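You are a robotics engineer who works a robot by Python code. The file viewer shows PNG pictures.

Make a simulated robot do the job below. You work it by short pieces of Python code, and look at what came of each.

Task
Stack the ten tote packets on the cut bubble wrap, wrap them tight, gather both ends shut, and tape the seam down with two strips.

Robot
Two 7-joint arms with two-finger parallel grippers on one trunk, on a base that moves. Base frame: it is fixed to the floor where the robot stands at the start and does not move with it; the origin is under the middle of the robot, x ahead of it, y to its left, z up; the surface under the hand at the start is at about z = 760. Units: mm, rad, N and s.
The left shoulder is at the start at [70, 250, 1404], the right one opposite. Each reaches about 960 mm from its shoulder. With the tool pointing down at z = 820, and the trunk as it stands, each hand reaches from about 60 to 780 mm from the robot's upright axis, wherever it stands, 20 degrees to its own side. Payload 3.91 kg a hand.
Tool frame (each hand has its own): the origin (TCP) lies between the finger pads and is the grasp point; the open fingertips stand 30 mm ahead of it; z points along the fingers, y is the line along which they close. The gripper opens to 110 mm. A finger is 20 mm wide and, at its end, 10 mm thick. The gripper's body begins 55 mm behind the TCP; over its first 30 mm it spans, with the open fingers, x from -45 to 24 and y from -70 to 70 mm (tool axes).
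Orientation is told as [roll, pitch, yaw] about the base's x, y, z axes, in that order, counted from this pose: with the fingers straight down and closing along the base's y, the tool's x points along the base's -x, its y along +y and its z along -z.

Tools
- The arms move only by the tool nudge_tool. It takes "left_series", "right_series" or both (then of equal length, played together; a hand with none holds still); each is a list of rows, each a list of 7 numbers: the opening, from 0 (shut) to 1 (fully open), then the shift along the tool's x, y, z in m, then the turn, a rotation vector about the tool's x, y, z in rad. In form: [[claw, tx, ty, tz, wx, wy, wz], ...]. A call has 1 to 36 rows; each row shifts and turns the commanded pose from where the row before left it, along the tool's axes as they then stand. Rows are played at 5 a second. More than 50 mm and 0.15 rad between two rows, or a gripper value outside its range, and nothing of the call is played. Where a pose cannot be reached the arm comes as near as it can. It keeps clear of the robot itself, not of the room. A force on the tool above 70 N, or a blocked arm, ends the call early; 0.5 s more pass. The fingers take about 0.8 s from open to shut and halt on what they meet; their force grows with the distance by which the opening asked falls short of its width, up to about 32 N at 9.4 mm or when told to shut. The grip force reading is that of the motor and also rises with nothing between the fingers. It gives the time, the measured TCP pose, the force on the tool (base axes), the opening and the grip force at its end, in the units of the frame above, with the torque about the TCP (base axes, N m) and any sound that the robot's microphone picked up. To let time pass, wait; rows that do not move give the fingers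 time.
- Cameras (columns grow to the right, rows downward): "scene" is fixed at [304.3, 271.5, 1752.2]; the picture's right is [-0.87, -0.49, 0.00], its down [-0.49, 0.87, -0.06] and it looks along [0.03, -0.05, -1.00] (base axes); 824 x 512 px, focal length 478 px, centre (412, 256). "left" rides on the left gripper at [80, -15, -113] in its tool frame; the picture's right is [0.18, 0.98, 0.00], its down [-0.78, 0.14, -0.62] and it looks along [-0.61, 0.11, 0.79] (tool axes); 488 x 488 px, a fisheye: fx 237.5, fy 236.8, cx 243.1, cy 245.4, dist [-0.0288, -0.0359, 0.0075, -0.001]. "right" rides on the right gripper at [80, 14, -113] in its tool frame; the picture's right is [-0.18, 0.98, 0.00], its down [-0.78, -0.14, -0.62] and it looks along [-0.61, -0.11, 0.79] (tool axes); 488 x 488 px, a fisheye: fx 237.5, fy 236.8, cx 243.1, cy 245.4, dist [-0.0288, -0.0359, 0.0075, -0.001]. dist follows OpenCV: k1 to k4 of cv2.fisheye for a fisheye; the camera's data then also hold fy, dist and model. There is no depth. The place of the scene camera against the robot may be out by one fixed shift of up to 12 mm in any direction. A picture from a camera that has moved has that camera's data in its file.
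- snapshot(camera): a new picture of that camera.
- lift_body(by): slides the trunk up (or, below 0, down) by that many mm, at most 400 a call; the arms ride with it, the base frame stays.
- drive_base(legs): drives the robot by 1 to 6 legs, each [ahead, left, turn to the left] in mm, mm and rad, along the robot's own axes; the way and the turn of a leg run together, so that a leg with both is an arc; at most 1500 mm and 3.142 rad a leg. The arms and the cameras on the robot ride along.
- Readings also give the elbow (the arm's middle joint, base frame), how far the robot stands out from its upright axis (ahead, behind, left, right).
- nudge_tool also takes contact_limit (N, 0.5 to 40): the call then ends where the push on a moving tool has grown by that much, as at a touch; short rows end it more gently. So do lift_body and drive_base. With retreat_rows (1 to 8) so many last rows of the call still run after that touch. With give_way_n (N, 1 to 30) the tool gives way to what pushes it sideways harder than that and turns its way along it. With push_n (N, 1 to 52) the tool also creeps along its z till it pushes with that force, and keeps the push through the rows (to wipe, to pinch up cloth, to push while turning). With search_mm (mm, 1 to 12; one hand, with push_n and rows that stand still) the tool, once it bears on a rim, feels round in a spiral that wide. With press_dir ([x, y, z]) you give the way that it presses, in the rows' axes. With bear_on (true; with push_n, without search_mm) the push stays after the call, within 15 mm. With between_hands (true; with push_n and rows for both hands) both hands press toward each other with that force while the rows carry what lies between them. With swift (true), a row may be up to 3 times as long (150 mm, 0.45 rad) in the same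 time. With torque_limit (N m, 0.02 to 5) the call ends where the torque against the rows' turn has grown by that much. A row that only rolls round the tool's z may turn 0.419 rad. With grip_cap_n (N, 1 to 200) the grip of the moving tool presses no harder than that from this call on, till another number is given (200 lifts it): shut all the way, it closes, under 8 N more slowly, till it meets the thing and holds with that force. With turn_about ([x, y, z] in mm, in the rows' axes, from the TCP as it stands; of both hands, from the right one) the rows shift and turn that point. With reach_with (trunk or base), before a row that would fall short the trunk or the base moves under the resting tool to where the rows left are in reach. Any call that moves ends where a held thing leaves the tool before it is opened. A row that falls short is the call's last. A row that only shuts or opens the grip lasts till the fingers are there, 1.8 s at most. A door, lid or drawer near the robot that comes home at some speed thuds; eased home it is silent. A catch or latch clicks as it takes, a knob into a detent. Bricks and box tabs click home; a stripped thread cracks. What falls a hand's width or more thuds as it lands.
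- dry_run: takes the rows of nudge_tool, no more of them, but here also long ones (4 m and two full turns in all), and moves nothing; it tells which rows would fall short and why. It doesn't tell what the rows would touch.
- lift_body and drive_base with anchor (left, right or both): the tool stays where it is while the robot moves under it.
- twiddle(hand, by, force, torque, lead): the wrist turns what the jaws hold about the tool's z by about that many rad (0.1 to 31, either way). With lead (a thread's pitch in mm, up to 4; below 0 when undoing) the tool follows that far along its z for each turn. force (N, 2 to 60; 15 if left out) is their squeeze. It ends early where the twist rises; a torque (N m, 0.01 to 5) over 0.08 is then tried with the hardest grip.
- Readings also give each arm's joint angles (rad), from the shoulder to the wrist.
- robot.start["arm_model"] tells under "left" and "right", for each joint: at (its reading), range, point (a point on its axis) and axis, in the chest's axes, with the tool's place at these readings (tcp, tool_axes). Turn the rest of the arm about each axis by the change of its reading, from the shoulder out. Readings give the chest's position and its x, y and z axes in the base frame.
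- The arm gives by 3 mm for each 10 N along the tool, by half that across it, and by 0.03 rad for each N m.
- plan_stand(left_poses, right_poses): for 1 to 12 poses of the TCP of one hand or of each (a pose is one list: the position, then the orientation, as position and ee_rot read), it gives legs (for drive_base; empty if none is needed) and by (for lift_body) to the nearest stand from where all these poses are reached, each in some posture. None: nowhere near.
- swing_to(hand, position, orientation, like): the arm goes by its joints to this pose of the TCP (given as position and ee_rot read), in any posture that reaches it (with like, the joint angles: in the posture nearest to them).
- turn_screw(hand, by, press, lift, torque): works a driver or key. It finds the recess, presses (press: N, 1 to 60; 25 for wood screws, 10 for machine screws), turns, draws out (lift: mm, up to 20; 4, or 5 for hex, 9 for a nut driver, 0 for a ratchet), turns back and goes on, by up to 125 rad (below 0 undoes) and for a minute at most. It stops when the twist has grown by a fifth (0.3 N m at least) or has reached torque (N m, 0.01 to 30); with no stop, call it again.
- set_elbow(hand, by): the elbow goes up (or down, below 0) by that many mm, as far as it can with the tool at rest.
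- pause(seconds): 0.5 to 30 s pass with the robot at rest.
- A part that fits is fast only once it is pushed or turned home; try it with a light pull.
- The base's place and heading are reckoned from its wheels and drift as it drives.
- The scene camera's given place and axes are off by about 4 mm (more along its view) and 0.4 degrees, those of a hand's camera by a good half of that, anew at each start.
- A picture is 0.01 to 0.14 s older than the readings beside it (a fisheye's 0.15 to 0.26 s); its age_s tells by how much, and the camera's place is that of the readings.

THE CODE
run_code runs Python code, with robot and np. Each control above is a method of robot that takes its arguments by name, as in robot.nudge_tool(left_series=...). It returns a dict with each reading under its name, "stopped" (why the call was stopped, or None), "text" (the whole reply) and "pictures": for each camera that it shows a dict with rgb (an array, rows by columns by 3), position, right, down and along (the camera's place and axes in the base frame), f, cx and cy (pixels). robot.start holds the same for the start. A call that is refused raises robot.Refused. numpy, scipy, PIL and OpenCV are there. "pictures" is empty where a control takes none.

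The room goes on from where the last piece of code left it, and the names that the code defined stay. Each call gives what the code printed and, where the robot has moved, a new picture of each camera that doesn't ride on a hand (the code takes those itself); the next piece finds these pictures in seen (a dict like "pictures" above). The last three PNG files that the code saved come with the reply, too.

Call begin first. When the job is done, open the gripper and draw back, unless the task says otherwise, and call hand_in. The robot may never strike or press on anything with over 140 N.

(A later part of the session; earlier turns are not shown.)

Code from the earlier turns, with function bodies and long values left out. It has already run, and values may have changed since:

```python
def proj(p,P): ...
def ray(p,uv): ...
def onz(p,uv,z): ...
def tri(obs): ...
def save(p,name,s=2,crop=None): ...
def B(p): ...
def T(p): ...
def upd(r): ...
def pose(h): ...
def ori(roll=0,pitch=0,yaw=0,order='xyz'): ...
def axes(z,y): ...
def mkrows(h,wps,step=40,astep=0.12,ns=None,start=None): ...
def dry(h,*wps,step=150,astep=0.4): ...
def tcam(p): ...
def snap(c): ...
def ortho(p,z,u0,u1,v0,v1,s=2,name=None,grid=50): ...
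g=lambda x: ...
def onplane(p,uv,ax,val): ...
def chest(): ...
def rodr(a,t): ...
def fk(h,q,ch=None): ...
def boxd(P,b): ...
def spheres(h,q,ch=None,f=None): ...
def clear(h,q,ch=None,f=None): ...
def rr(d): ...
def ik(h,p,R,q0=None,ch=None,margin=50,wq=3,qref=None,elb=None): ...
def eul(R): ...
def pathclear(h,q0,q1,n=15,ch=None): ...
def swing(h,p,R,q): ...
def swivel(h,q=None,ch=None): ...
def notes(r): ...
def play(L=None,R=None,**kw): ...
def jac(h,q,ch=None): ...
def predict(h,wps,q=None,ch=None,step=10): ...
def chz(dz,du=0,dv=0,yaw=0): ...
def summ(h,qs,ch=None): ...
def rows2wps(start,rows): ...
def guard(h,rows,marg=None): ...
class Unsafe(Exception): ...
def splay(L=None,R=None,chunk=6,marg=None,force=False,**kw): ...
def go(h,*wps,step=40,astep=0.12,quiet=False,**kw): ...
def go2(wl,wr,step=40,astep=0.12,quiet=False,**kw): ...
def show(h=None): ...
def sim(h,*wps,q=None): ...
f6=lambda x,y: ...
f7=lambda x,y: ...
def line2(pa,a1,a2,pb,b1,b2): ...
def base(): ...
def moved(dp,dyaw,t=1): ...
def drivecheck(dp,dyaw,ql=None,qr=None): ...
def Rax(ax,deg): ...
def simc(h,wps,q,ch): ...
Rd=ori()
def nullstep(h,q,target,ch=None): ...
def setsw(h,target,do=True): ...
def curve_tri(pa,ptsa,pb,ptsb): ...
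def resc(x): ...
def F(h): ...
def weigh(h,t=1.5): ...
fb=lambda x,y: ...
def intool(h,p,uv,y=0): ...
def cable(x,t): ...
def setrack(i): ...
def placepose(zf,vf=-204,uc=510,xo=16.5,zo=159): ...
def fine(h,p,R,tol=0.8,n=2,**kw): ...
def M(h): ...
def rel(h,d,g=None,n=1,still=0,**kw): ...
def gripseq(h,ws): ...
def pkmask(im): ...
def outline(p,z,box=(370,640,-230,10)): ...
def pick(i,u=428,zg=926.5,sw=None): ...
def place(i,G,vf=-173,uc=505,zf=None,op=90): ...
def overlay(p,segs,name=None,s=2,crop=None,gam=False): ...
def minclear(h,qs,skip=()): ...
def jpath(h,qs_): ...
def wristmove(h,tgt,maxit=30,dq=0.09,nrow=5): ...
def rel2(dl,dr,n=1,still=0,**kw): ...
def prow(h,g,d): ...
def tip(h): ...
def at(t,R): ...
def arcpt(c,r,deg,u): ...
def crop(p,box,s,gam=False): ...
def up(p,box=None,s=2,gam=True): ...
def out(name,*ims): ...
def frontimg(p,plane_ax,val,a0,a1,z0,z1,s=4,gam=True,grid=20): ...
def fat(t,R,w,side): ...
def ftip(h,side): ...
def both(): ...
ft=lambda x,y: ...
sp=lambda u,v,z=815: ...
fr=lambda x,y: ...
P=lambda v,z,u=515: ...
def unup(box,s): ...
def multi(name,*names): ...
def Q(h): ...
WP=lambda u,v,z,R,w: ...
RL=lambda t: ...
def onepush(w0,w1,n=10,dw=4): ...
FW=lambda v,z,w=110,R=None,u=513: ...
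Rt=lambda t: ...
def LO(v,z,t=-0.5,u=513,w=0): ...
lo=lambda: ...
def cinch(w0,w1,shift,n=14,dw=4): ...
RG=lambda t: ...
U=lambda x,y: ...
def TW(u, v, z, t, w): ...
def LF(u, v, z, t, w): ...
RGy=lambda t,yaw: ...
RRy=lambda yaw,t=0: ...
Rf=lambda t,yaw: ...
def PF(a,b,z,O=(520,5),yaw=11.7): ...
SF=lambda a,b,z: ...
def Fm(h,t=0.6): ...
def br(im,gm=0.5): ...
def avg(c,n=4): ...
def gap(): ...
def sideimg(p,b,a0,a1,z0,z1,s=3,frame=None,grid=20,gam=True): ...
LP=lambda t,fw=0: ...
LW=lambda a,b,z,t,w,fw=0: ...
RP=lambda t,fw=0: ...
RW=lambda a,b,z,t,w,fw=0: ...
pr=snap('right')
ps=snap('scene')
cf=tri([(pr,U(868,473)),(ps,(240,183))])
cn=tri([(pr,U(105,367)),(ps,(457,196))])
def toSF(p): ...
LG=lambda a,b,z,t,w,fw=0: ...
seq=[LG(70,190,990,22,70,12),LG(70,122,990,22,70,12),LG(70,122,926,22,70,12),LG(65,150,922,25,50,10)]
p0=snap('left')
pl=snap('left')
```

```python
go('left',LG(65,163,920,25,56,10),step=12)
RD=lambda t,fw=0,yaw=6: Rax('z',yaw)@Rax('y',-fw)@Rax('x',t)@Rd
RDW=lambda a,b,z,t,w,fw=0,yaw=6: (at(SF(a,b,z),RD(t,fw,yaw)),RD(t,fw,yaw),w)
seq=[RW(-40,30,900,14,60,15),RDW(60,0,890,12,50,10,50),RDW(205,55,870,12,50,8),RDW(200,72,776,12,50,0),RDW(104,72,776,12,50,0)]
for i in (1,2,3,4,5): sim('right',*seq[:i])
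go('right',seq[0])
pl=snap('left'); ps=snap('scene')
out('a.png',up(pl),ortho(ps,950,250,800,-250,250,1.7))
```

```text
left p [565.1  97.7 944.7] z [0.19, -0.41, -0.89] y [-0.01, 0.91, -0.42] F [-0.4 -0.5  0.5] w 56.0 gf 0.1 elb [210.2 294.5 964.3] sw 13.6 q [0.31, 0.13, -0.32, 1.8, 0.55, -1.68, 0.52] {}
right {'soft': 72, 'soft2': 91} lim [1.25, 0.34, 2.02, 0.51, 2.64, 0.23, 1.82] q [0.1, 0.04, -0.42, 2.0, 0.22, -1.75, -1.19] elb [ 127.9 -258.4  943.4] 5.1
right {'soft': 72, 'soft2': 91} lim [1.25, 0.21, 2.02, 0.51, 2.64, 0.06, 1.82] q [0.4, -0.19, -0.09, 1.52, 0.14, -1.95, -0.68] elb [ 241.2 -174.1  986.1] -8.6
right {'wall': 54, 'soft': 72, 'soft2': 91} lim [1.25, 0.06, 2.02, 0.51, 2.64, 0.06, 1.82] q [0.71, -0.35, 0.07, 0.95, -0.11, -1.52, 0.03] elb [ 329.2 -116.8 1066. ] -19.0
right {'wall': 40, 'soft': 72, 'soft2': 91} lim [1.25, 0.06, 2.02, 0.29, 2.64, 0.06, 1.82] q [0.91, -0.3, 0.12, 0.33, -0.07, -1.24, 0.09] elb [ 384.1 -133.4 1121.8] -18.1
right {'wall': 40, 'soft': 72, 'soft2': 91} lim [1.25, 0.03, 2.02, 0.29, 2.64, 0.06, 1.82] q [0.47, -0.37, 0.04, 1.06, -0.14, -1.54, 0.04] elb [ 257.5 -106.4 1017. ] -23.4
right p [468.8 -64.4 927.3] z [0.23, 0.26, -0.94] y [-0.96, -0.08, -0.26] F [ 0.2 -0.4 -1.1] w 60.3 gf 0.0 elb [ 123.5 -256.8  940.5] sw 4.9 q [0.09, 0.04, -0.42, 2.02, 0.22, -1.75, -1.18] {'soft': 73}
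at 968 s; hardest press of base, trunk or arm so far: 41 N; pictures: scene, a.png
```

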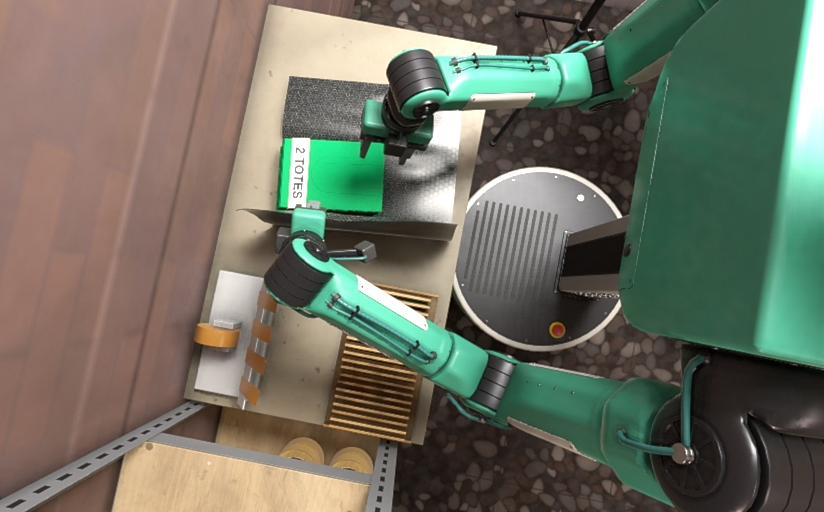

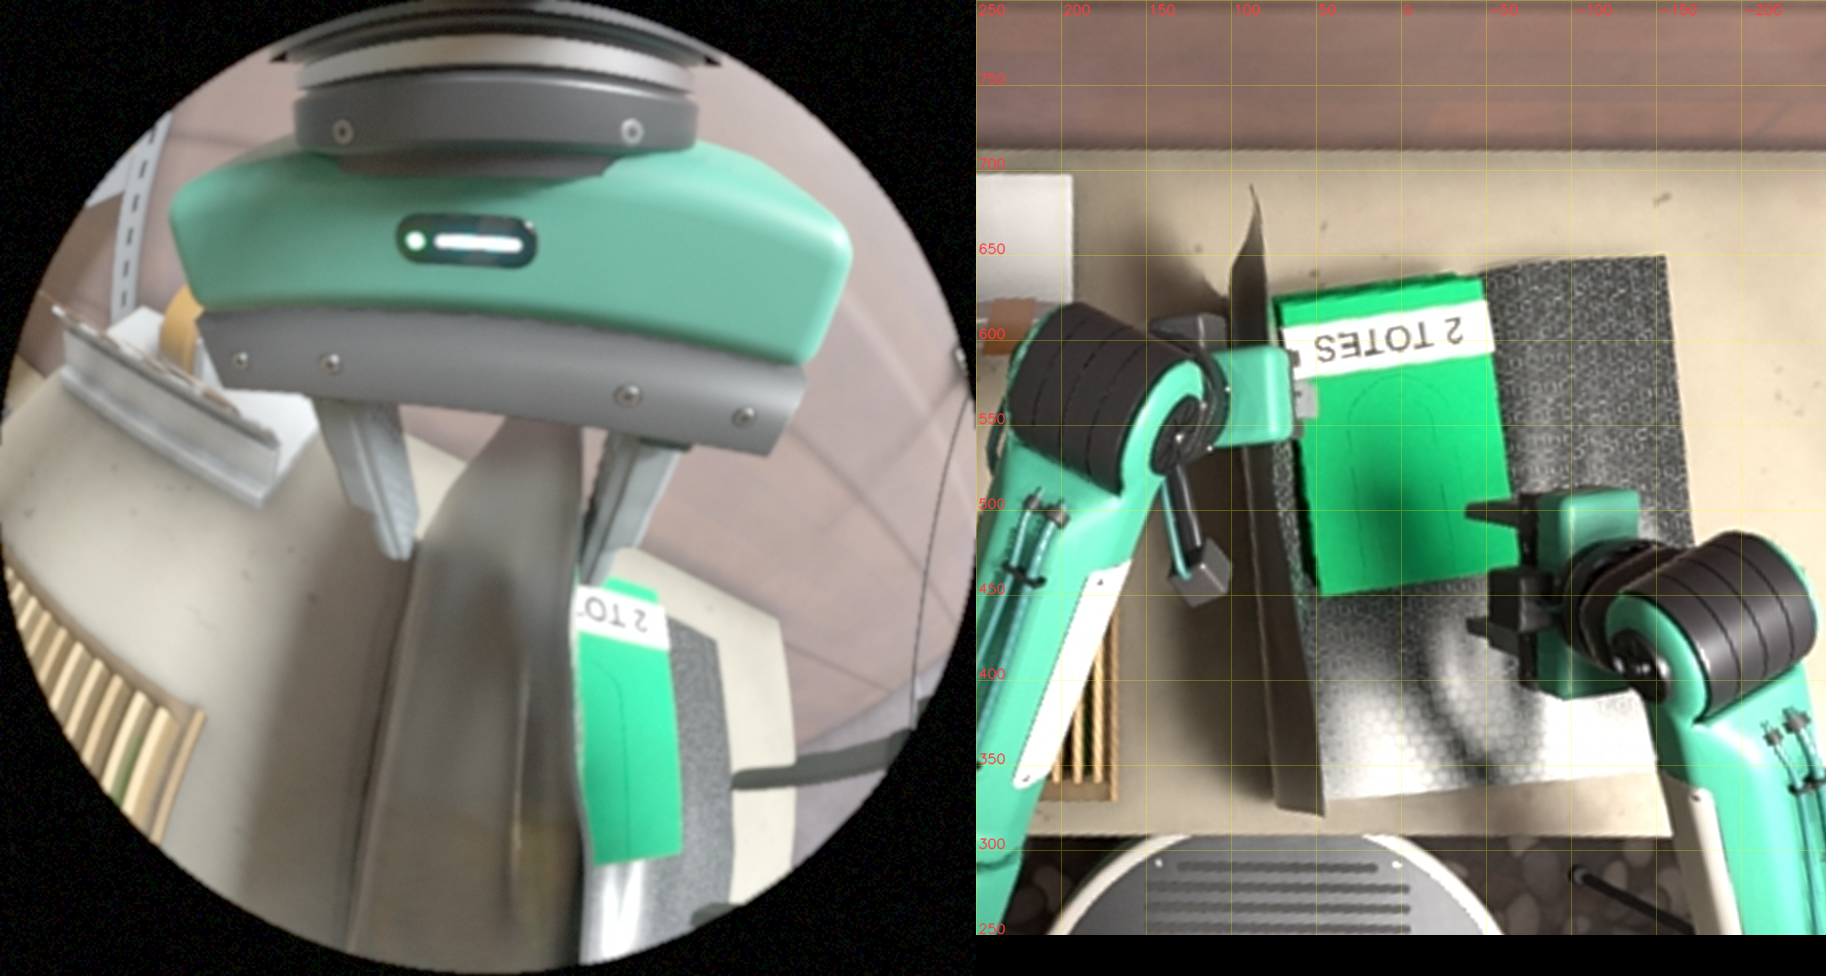

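```python
seq=[RDW(60,0,890,12,70,12,50),RDW(140,40,880,5,70,8,15),RDW(203,58,860,0,70,3),RDW(203,60,800,0,70,0)]
for s_ in seq:
    go('right',s_,quiet=True)
show('right')
pr=snap('right')
out('a.png',up(pr),br(ortho(pr,770,560,780,-130,110,4),0.8))
```

```text
right p [715.6  -4.5 828.1] z [0.0, 0.0, -1.0] y [-0.1, 0.99, 0.0] F [ 0.3 -0.1  0.2] w 70.5 gf 0.0 elb [ 372.  -132.8 1104.1] sw -1.5 q [0.86, -0.29, -0.21, 0.51, -0.02, -1.4, 0.26] {'wall': 47, 'soft': 72}
at 976 s; hardest press of base, trunk or arm so far: 41 N; pictures: scene, a.png
```

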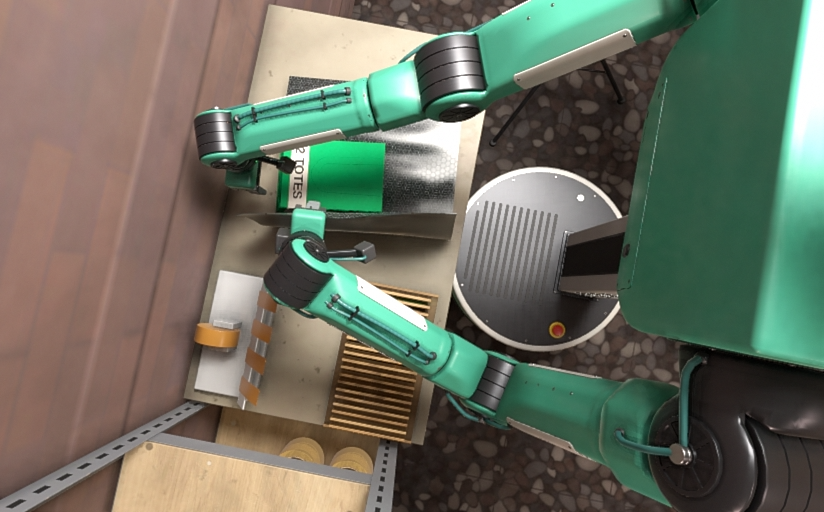

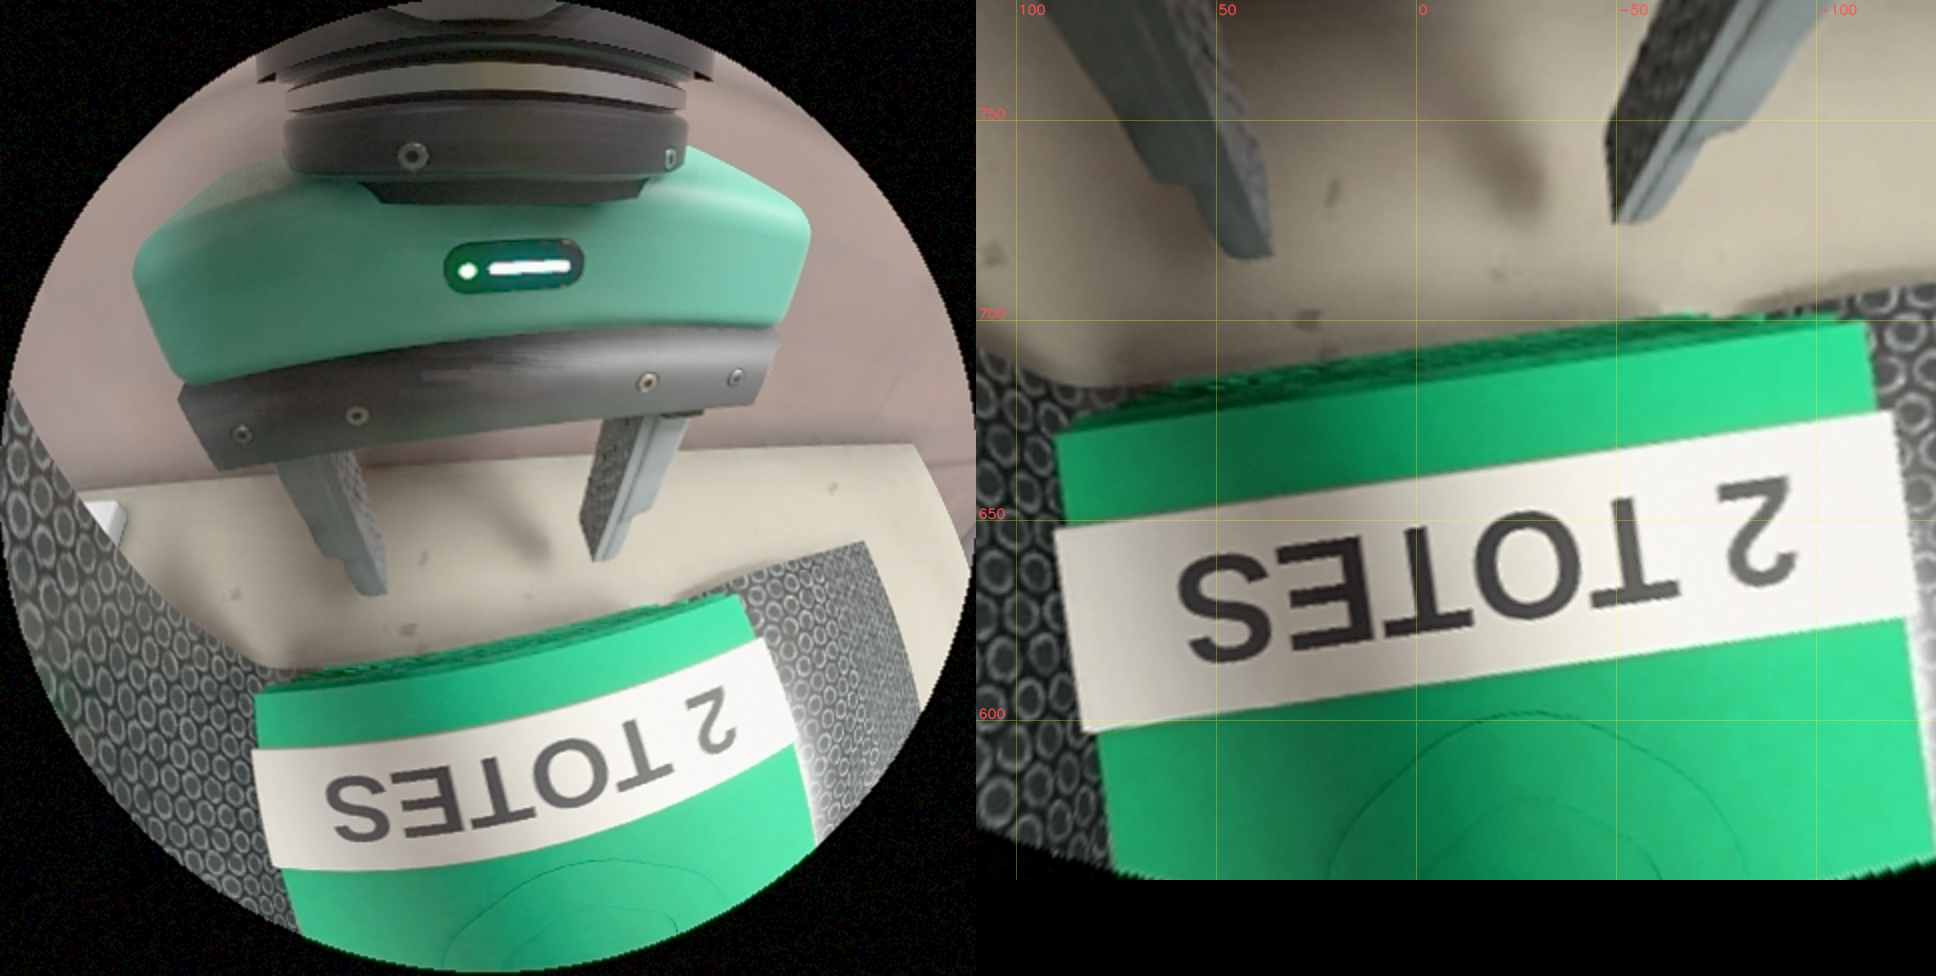

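```python
w0=RDW(199,61,767,0,70,0,5.5)
go('right',w0,step=15,quiet=True); fine('right',w0[0],w0[1]); print(toSF(tip('right')))
for a,b in ((180,61),(160,62)):
    w=RDW(a,b,767,0,70,0,5.5); go('right',w,step=8,quiet=True); print(toSF(tip('right')),np.round(F('right'),1))
pr=snap('right'); ps=snap('scene')
out('a.png',up(pr),ortho(ps,763,250,800,-330,170,1.7))
```

```text
Traceback (most recent call last):
  File "code223", line 2, in <module>
    go('right',w0,step=15,quiet=True); fine('right',w0[0],w0[1]); print(toSF(tip('right')))
    ~~^^^^^^^^^^^^^^^^^^^^^^^^^^^^^^^
  File "code17", line 39, in go
    r=splay(L=rows,**kw) if h=='left' else splay(R=rows,**kw)
                                           ~~~~~^^^^^^^^^^^^^
  File "code17", line 32, in splay
    if bad: raise Unsafe(f'{h} at row {i}/{n}: {bad}')
            ^^^^^^^^^^^^^^^^^^^^^^^^^^^^^^^^^^^^^^^^^^
Unsafe: right at row 0/3: {'lim': [1.9, 0.08, 2.35, -0.03, 2.84, 0.61, 2.73]}
at 976 s; hardest press of base, trunk or arm so far: 41 N; pictures: none, as the robot has not moved
```

```python
w0=RDW(199,61,768,0,70,7,5.5)
sim('right',w0)
go('right',w0,step=15,quiet=True); fine('right',w0[0],w0[1]); print(toSF(tip('right')))
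for a,b,fw in ((180,61,4),(160,62,0)):
    w=RDW(a,b,767.3,0,70,fw,5.5); go('right',w,step=8,quiet=True); print(toSF(tip('right')),np.round(F('right'),1))
pr=snap('right'); ps=snap('scene')
out('a.png',up(pr),ortho(ps,763,250,800,-330,170,1.7))
```

```text
right {'wall': 47, 'soft': 72, 'soft2': 92} lim [1.92, 0.11, 2.32, 0.47, 2.8, 0.61, 2.72] q [0.77, -0.28, -0.24, 0.57, -0.06, -1.26, 0.28] elb [ 351.8 -136.3 1077.9] -1.6
[199.   60.5 767.4]
[179.4  62.1 766.7] [ 1.  -0.   0.3]
[161.5  61.8 768.5] [1.4 0.6 2.4]
at 980 s; hardest press of base, trunk or arm so far: 41 N; pictures: scene, a.png
```

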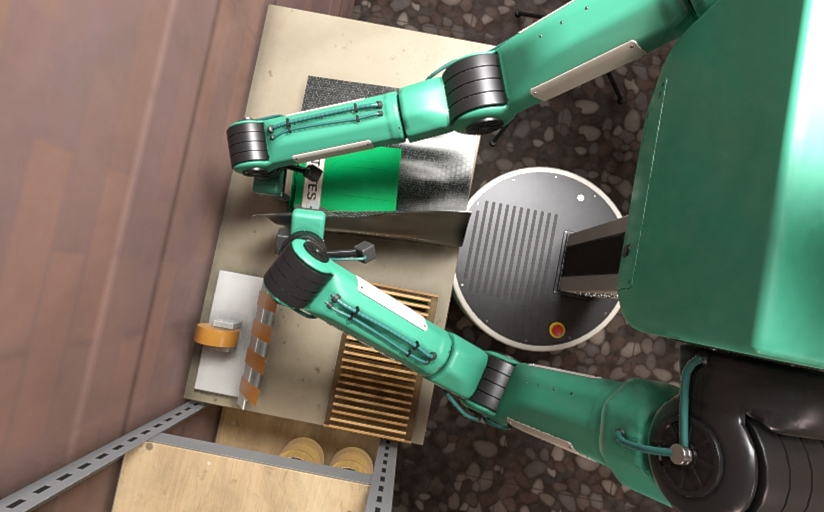

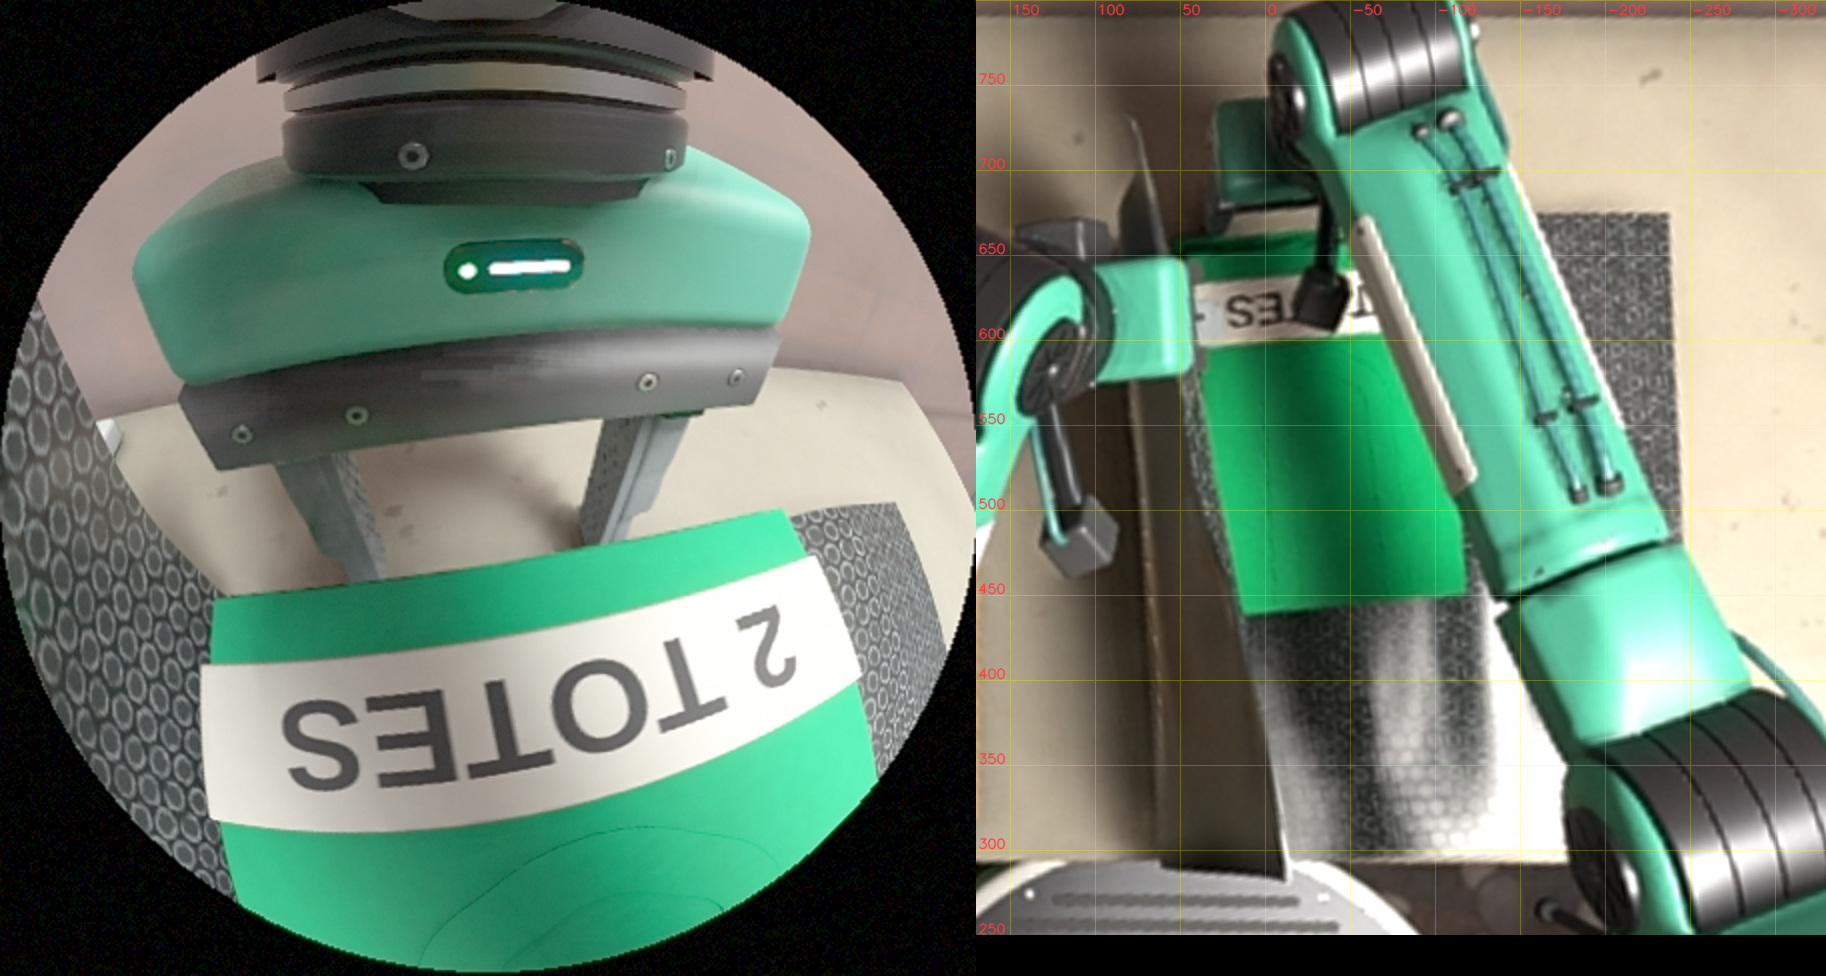

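```python
print(Fm('right'),toSF(tip('right')))
w=RDW(166,62,768,0,70,0,5.5); go('right',w,quiet=True); print(Fm('right'),toSF(tip('right')))
pr=snap('right'); ps=snap('scene')
out('a.png',ortho(ps,763,250,800,-330,170,1.7))
LV=lambda fw,yaw,t=0: Rax('z',yaw)@Rax('y',-fw)@Rax('x',-t)@Rd
for fw,yaw in ((40,-10),(35,-20),(30,-20)):
    seq=[LG(65,150,985,22,56,12),(np.array([430,150,1000.]),LV(25,0,10),40),WP(270,40,900,LV(fw,yaw),40),WP(280,-20,790,LV(fw,yaw),40),WP(315,-25,764,LV(fw,yaw),40)]
    sim('left',*seq)
```

```text
(array([1.6, 1. , 2.4]), array([ 16.,  16., -30.])) [161.4  61.7 768.4]
(array([ 0.2, -0.1,  0.2]), array([-3., 54.,  0.])) [165.   61.2 767. ]
left {'table': 105, 'rack': 105, 'divid': 105, 'tape': 98} lim [0.78, 0.51, 1.53, 0.08, 2.14, 0.18, 2.03] q [-0.25, 0.21, -1.0, 1.87, -0.66, -1.12, 0.97] elb [-18.4 314.5 954.8] -10.8
left {'table': 105, 'rack': 105, 'divid': 105, 'tape': 98} lim [0.84, 0.51, 1.55, 0.07, 2.32, 0.18, 2.25] q [-0.21, 0.25, -0.99, 1.92, -0.44, -1.12, 0.75] elb [ -0.1 332.2 954.4] -4.0
left {'table': 108, 'rack': 105, 'divid': 105, 'tape': 98} lim [0.9, 0.51, 1.54, 0.08, 2.32, 0.18, 2.28] q [-0.16, 0.24, -1.0, 1.93, -0.34, -1.23, 0.71] elb [ 16.3 327.6 950.8] -1.0
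at 982 s; hardest press of base, trunk or arm so far: 41 N; pictures: scene, a.png
```

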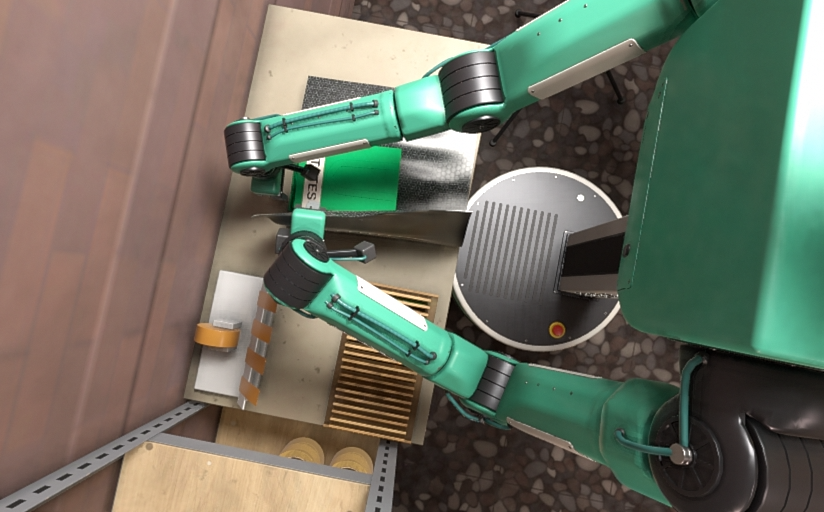

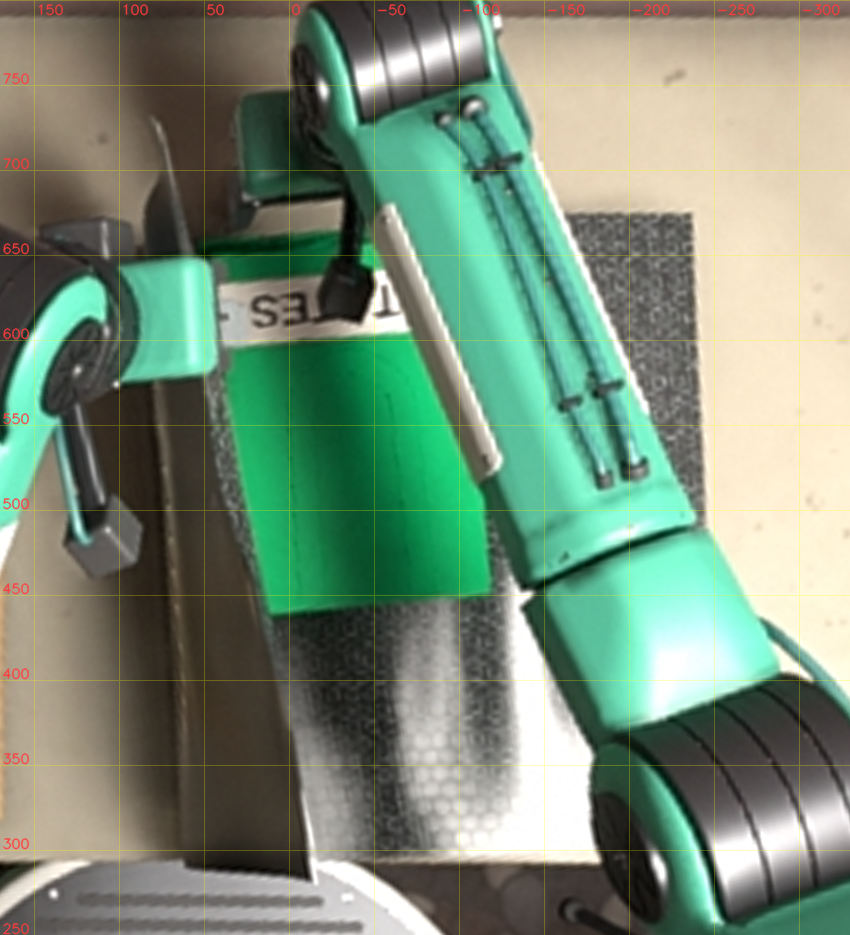

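```python
go('left',LG(55,150,925,25,56,10),LG(50,150,990,22,56,12),step=20)
go('left',(np.array([430,150,1010.]),LV(25,0,10),40))
ps=snap('scene'); pr=snap('right')
out('a.png',ortho(ps,835,200,800,-300,200,1.6),up(pr))
```

```text
left p [ 550.3   82.9 1015.9] z [0.22, -0.36, -0.91] y [-0.0, 0.93, -0.37] F [-0.2  1.1 -0.3] w 56.0 gf 0.1 elb [236.4 286.9 978.4] sw 13.5 q [0.38, 0.1, -0.36, 1.94, 0.51, -1.86, 0.63] {}
left p [ 428.8  149.4 1011.1] z [0.42, -0.18, -0.89] y [0.07, 0.98, -0.16] F [ 0.2  0.8 -0.2] w 39.8 gf 0.1 elb [117.5 374.3 957.3] sw 22.4 q [0.08, 0.34, -0.44, 2.38, 0.29, -1.81, 0.62] {}
at 986 s; hardest press of base, trunk or arm so far: 41 N; pictures: scene, a.png
```

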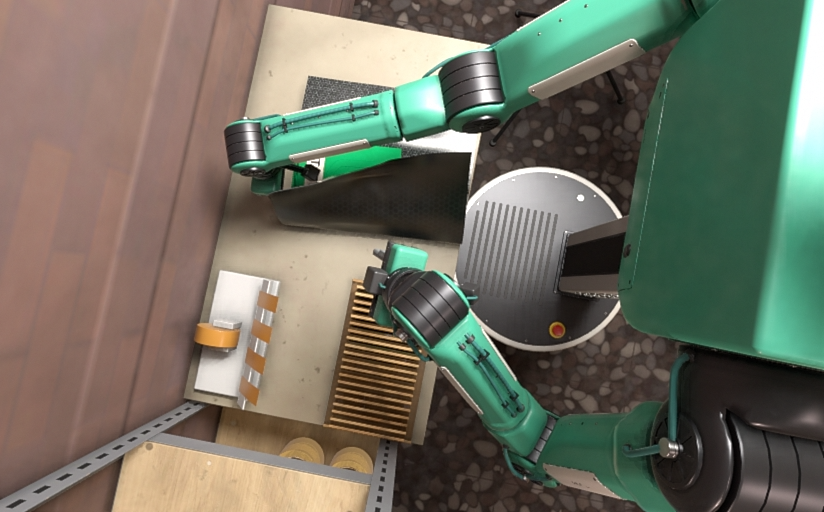

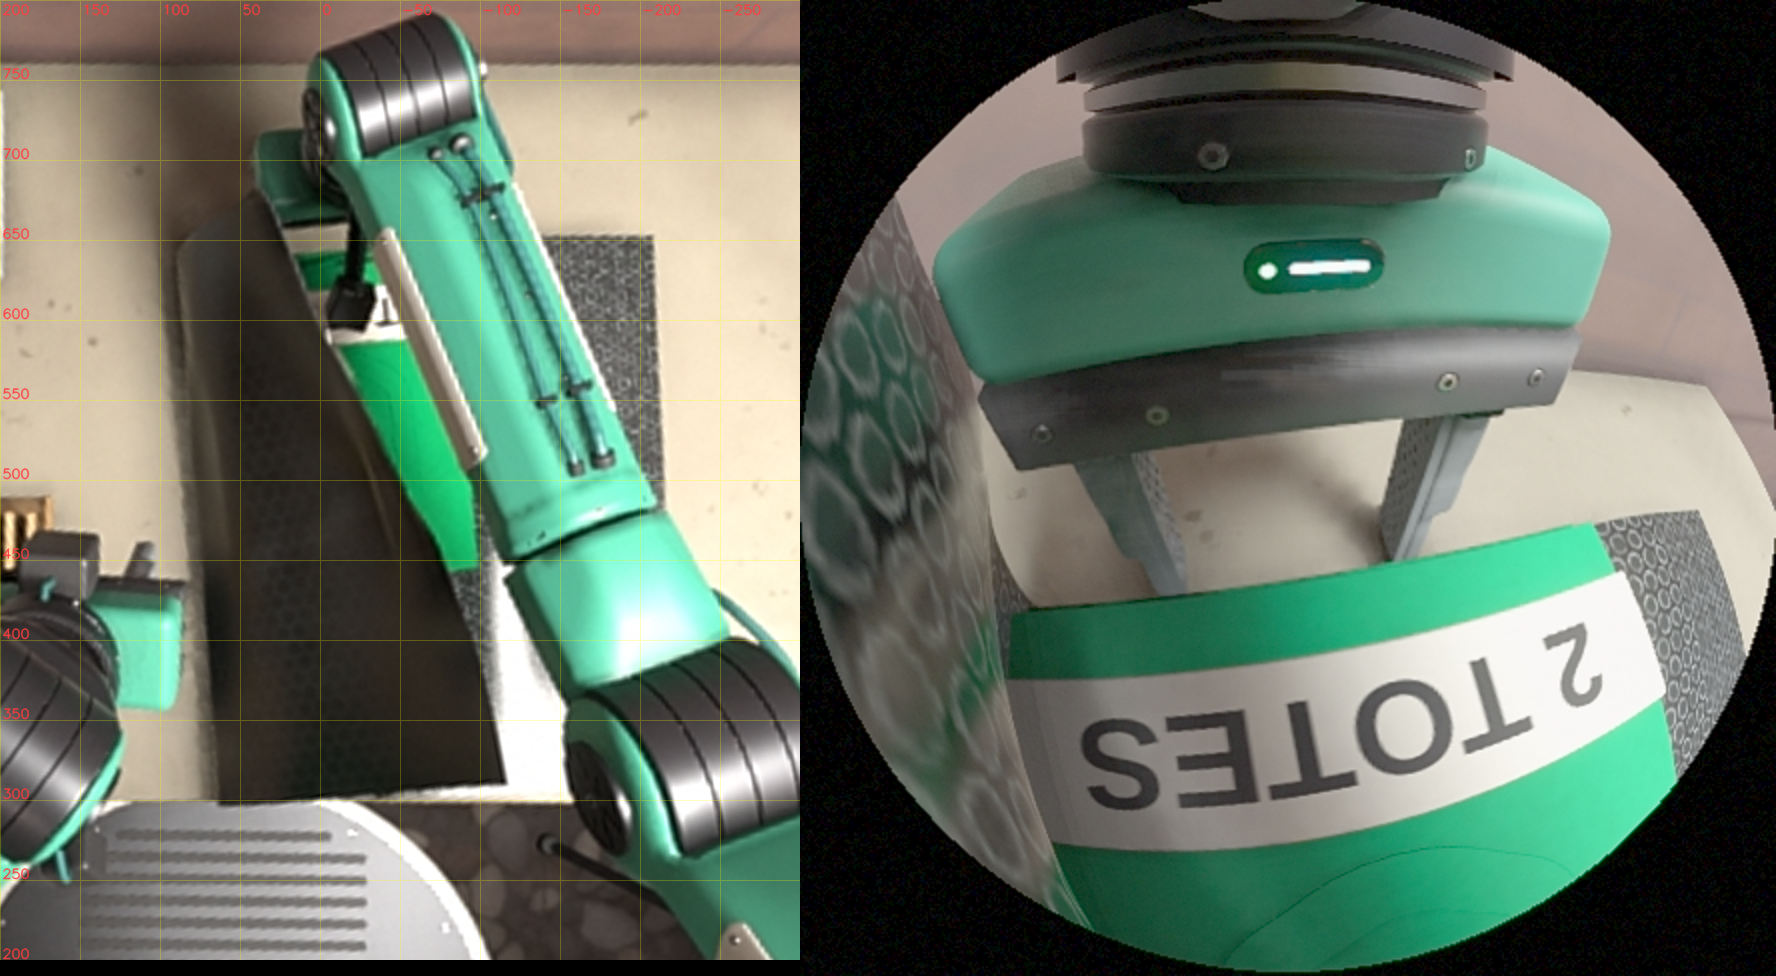

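```python
Rk=LV(42,-12)
seq=[WP(380,130,930,LV(32,-8),60),WP(275,90,880,Rk,60),WP(268,-18,815,Rk,60)]
sim('left',*seq)
for s_ in seq: go('left',s_,quiet=True)
show()
pl=avg('left',3)
out('a.png',up(pl),br(ortho(pl,764,260,520,-150,110,3.5),0.7))
```

```text
left {} lim [0.7, 0.64, 1.55, 0.09, 2.09, 0.2, 2.11] q [-0.4, 0.24, -1.01, 2.05, -0.77, -1.14, 0.9] elb [-72.2 326.9 972.5] -22.7
left p [249.9 -13.6 839.4] z [0.65, -0.14, -0.75] y [0.21, 0.98, -0.0] F [-0.6 -0.1  0.4] w 59.8 gf 0.1 elb [-70.8 329.8 972.5] sw -22.1 q [-0.39, 0.24, -1.02, 2.06, -0.76, -1.15, 0.89] {}
right p [678.8  -6.4 797.2] z [-0.0, 0.0, -1.0] y [-0.1, 0.99, 0.0] F [ 0.2 -0.4 -0.4] w 70.4 gf 0.1 elb [ 338.  -133.7 1062.4] sw -3.1 q [0.72, -0.28, -0.23, 0.66, -0.04, -1.42, 0.26] {'soft': 72}
at 991 s; hardest press of base, trunk or arm so far: 41 N; pictures: scene, a.png
```

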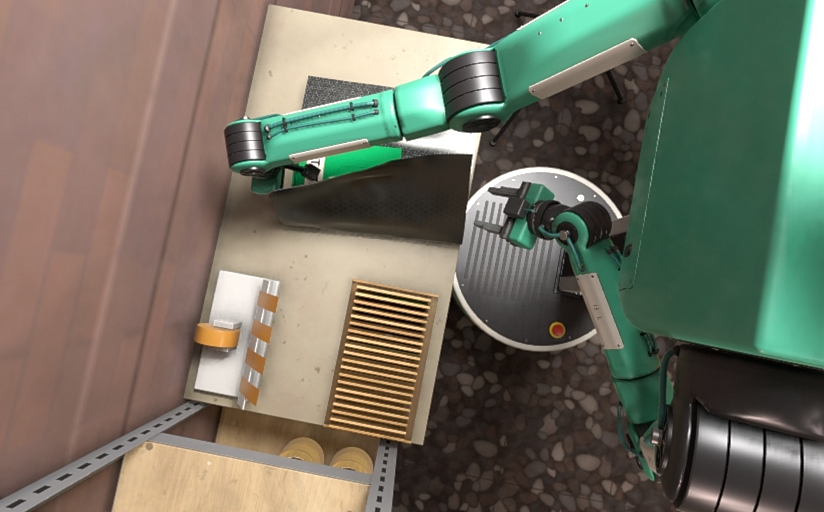

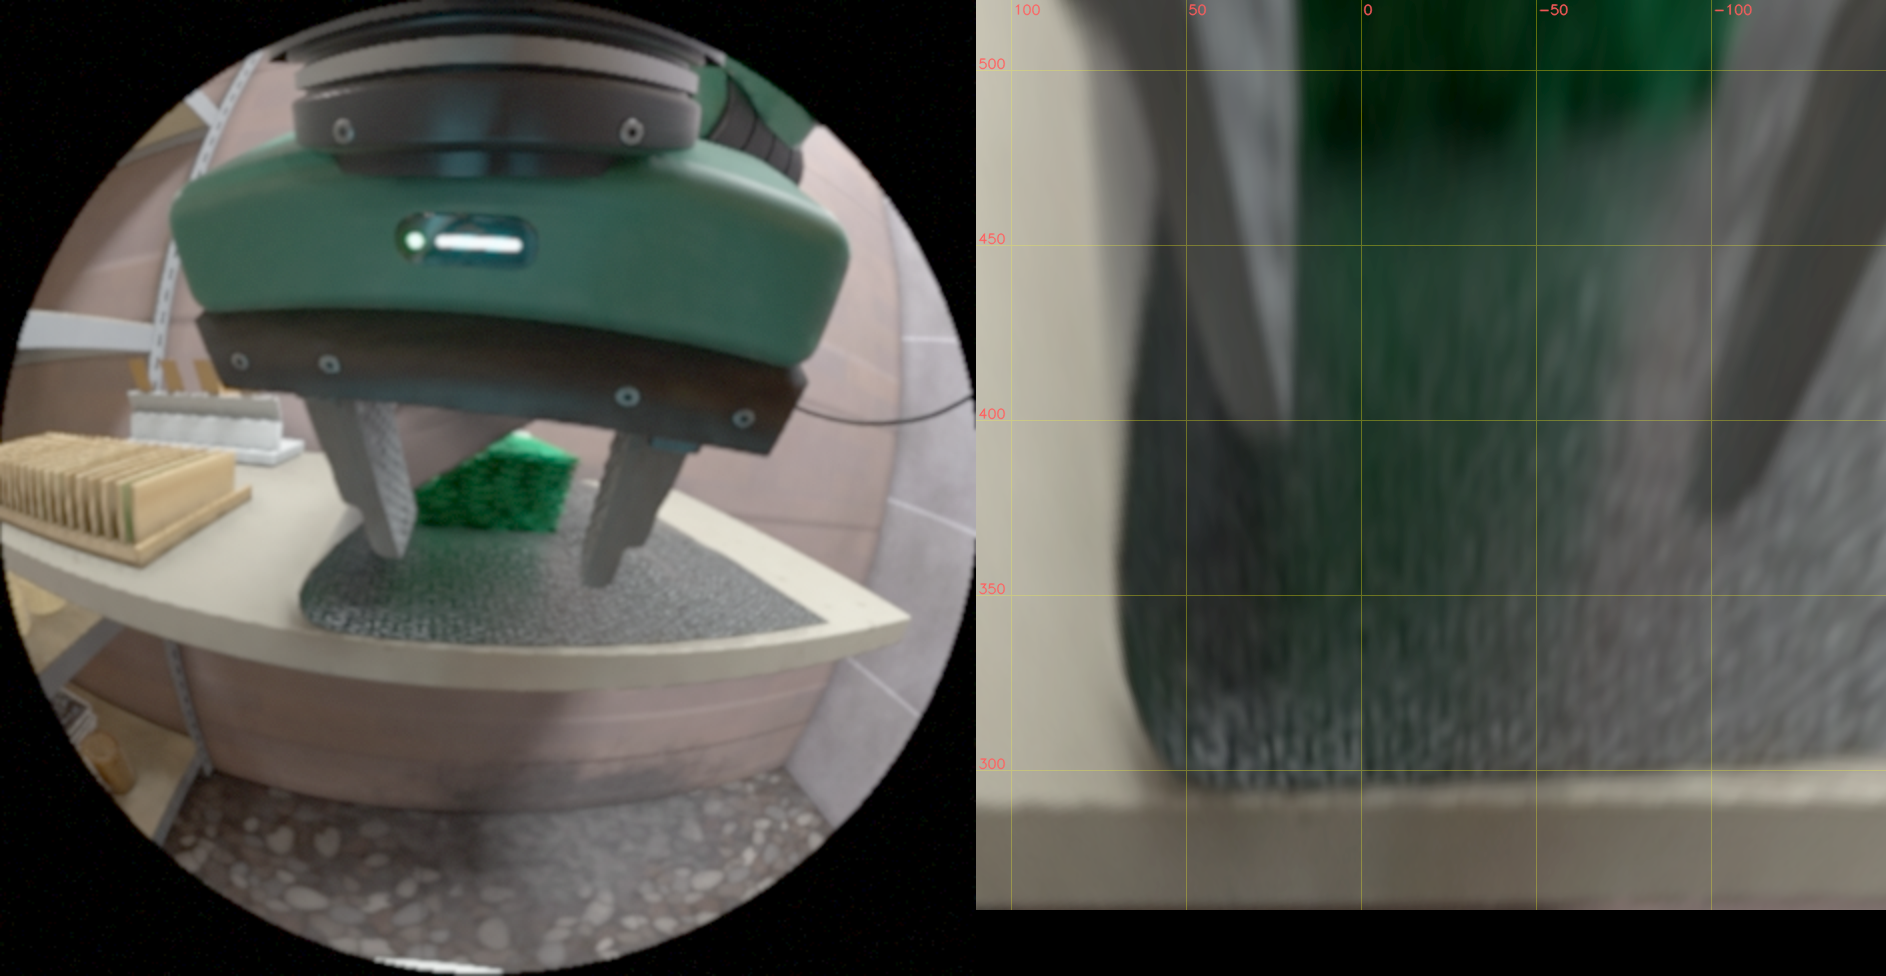

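```python
Rk=LV(42,-6)
go('left',WP(290,-22,785,Rk,50),WP(320,-22,778,Rk,50),step=20,quiet=True)
print(tip('left'))
r=rel('left',(0,0,-16),n=8,contact_limit=5); print(r['stopped'],tip('left'),np.round(F('left'),1))
rel('left',(0,0,-1.5),n=1,still=2); print(tip('left'),np.round(F('left'),1),np.round(M('left')))
pl=snap('left'); out('a.png',up(pl))
```

```text
[319.9 -23.  777.7]
NOTE: ["stopped in row 7 (left hand): the force on the tool changed by as much as was asked; the commanded pose now lies on the row's line, as far along as the tool got"]
stopped in row 7 (left hand): the force on the tool changed by as much as was asked; the commanded pose now lies on the row's line, as far along as the tool got [319.  -21.  771.2] [-0.9  0.   1.1]
[319.  -21.  770.7] [-0.6  1.1  5.4] [-35. -73.  50.]
at 995 s; hardest press of base, trunk or arm so far: 41 N; pictures: scene, a.png
```

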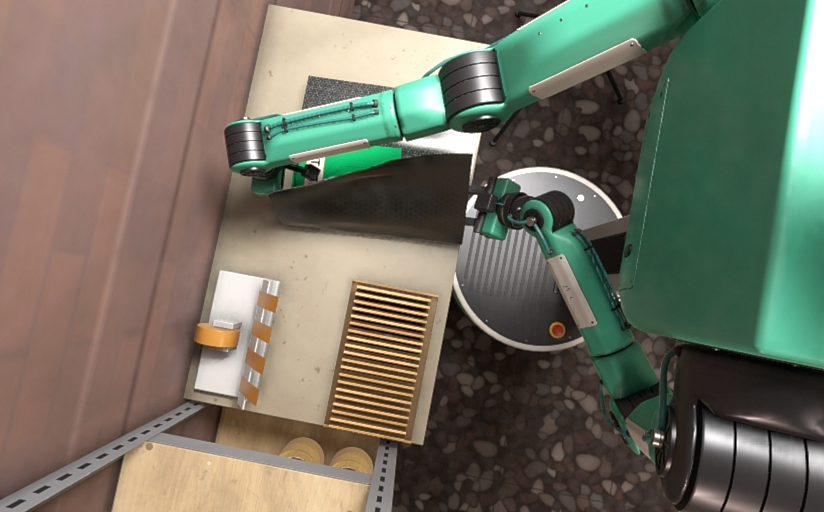

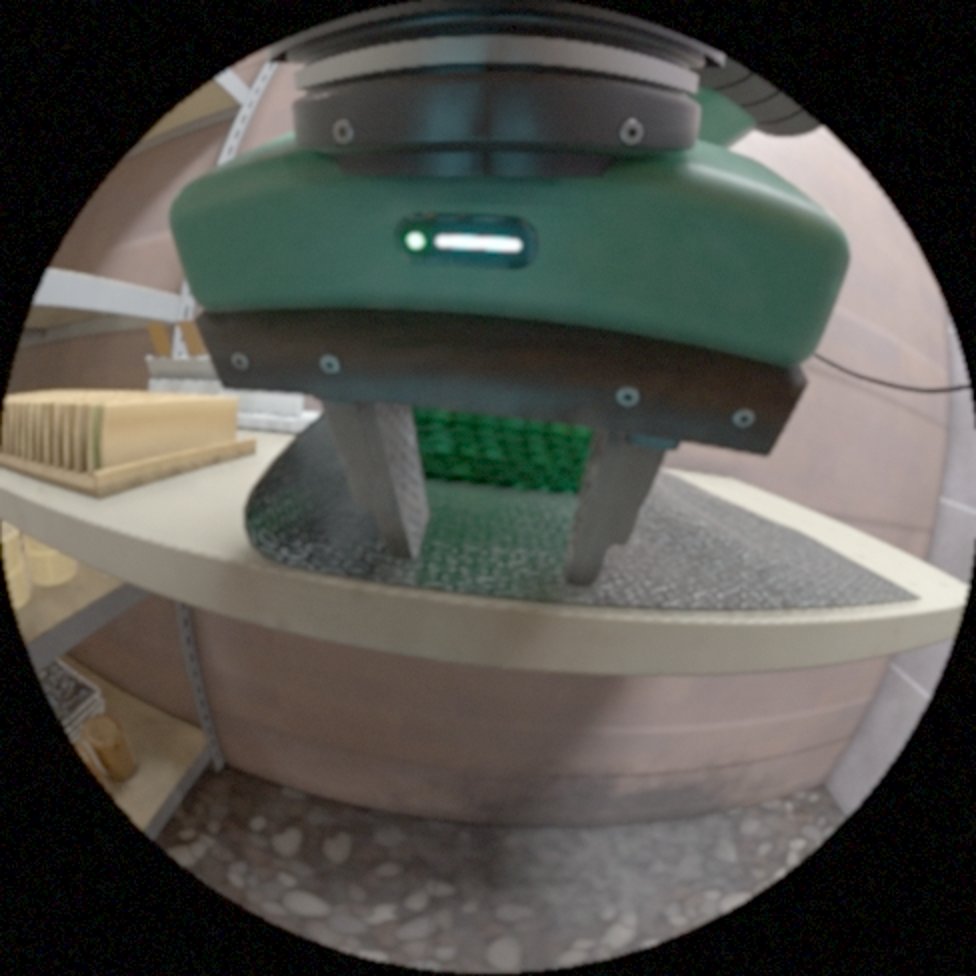

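```python
rel('left',(0,0,-0.8),n=1,still=2); print(np.round(F('left'),1))
w=RDW(165,64,769.5,0,70,0,3); go('right',w,quiet=True); fine('right',w[0],w[1]); print(toSF(tip('right')))
for a in (155,145):
    w=RDW(a,64,769.5,0,70,0,3); go('right',w,step=4,quiet=True); print(toSF(tip('right')),np.round(F('right'),1),np.round(F('left'),1))
pl=snap('left'); pr=snap('right'); ps=snap('scene')
out('a.png',up(pl),up(pr)); out('b.png',ortho(ps,763,250,800,-330,170,1.7))
```

```text
[ 0.2 -0.2  7.3]
[165.1  63.9 770.1]
[156.8  65.8 769.2] [0.4 0.6 1.9] [-0.4  1.2  6.6]
[143.   63.2 770.6] [2.  1.  2.6] [-0.6  0.2  6.4]
at 999 s; hardest press of base, trunk or arm so far: 41 N; pictures: scene, a.png, b.png
```

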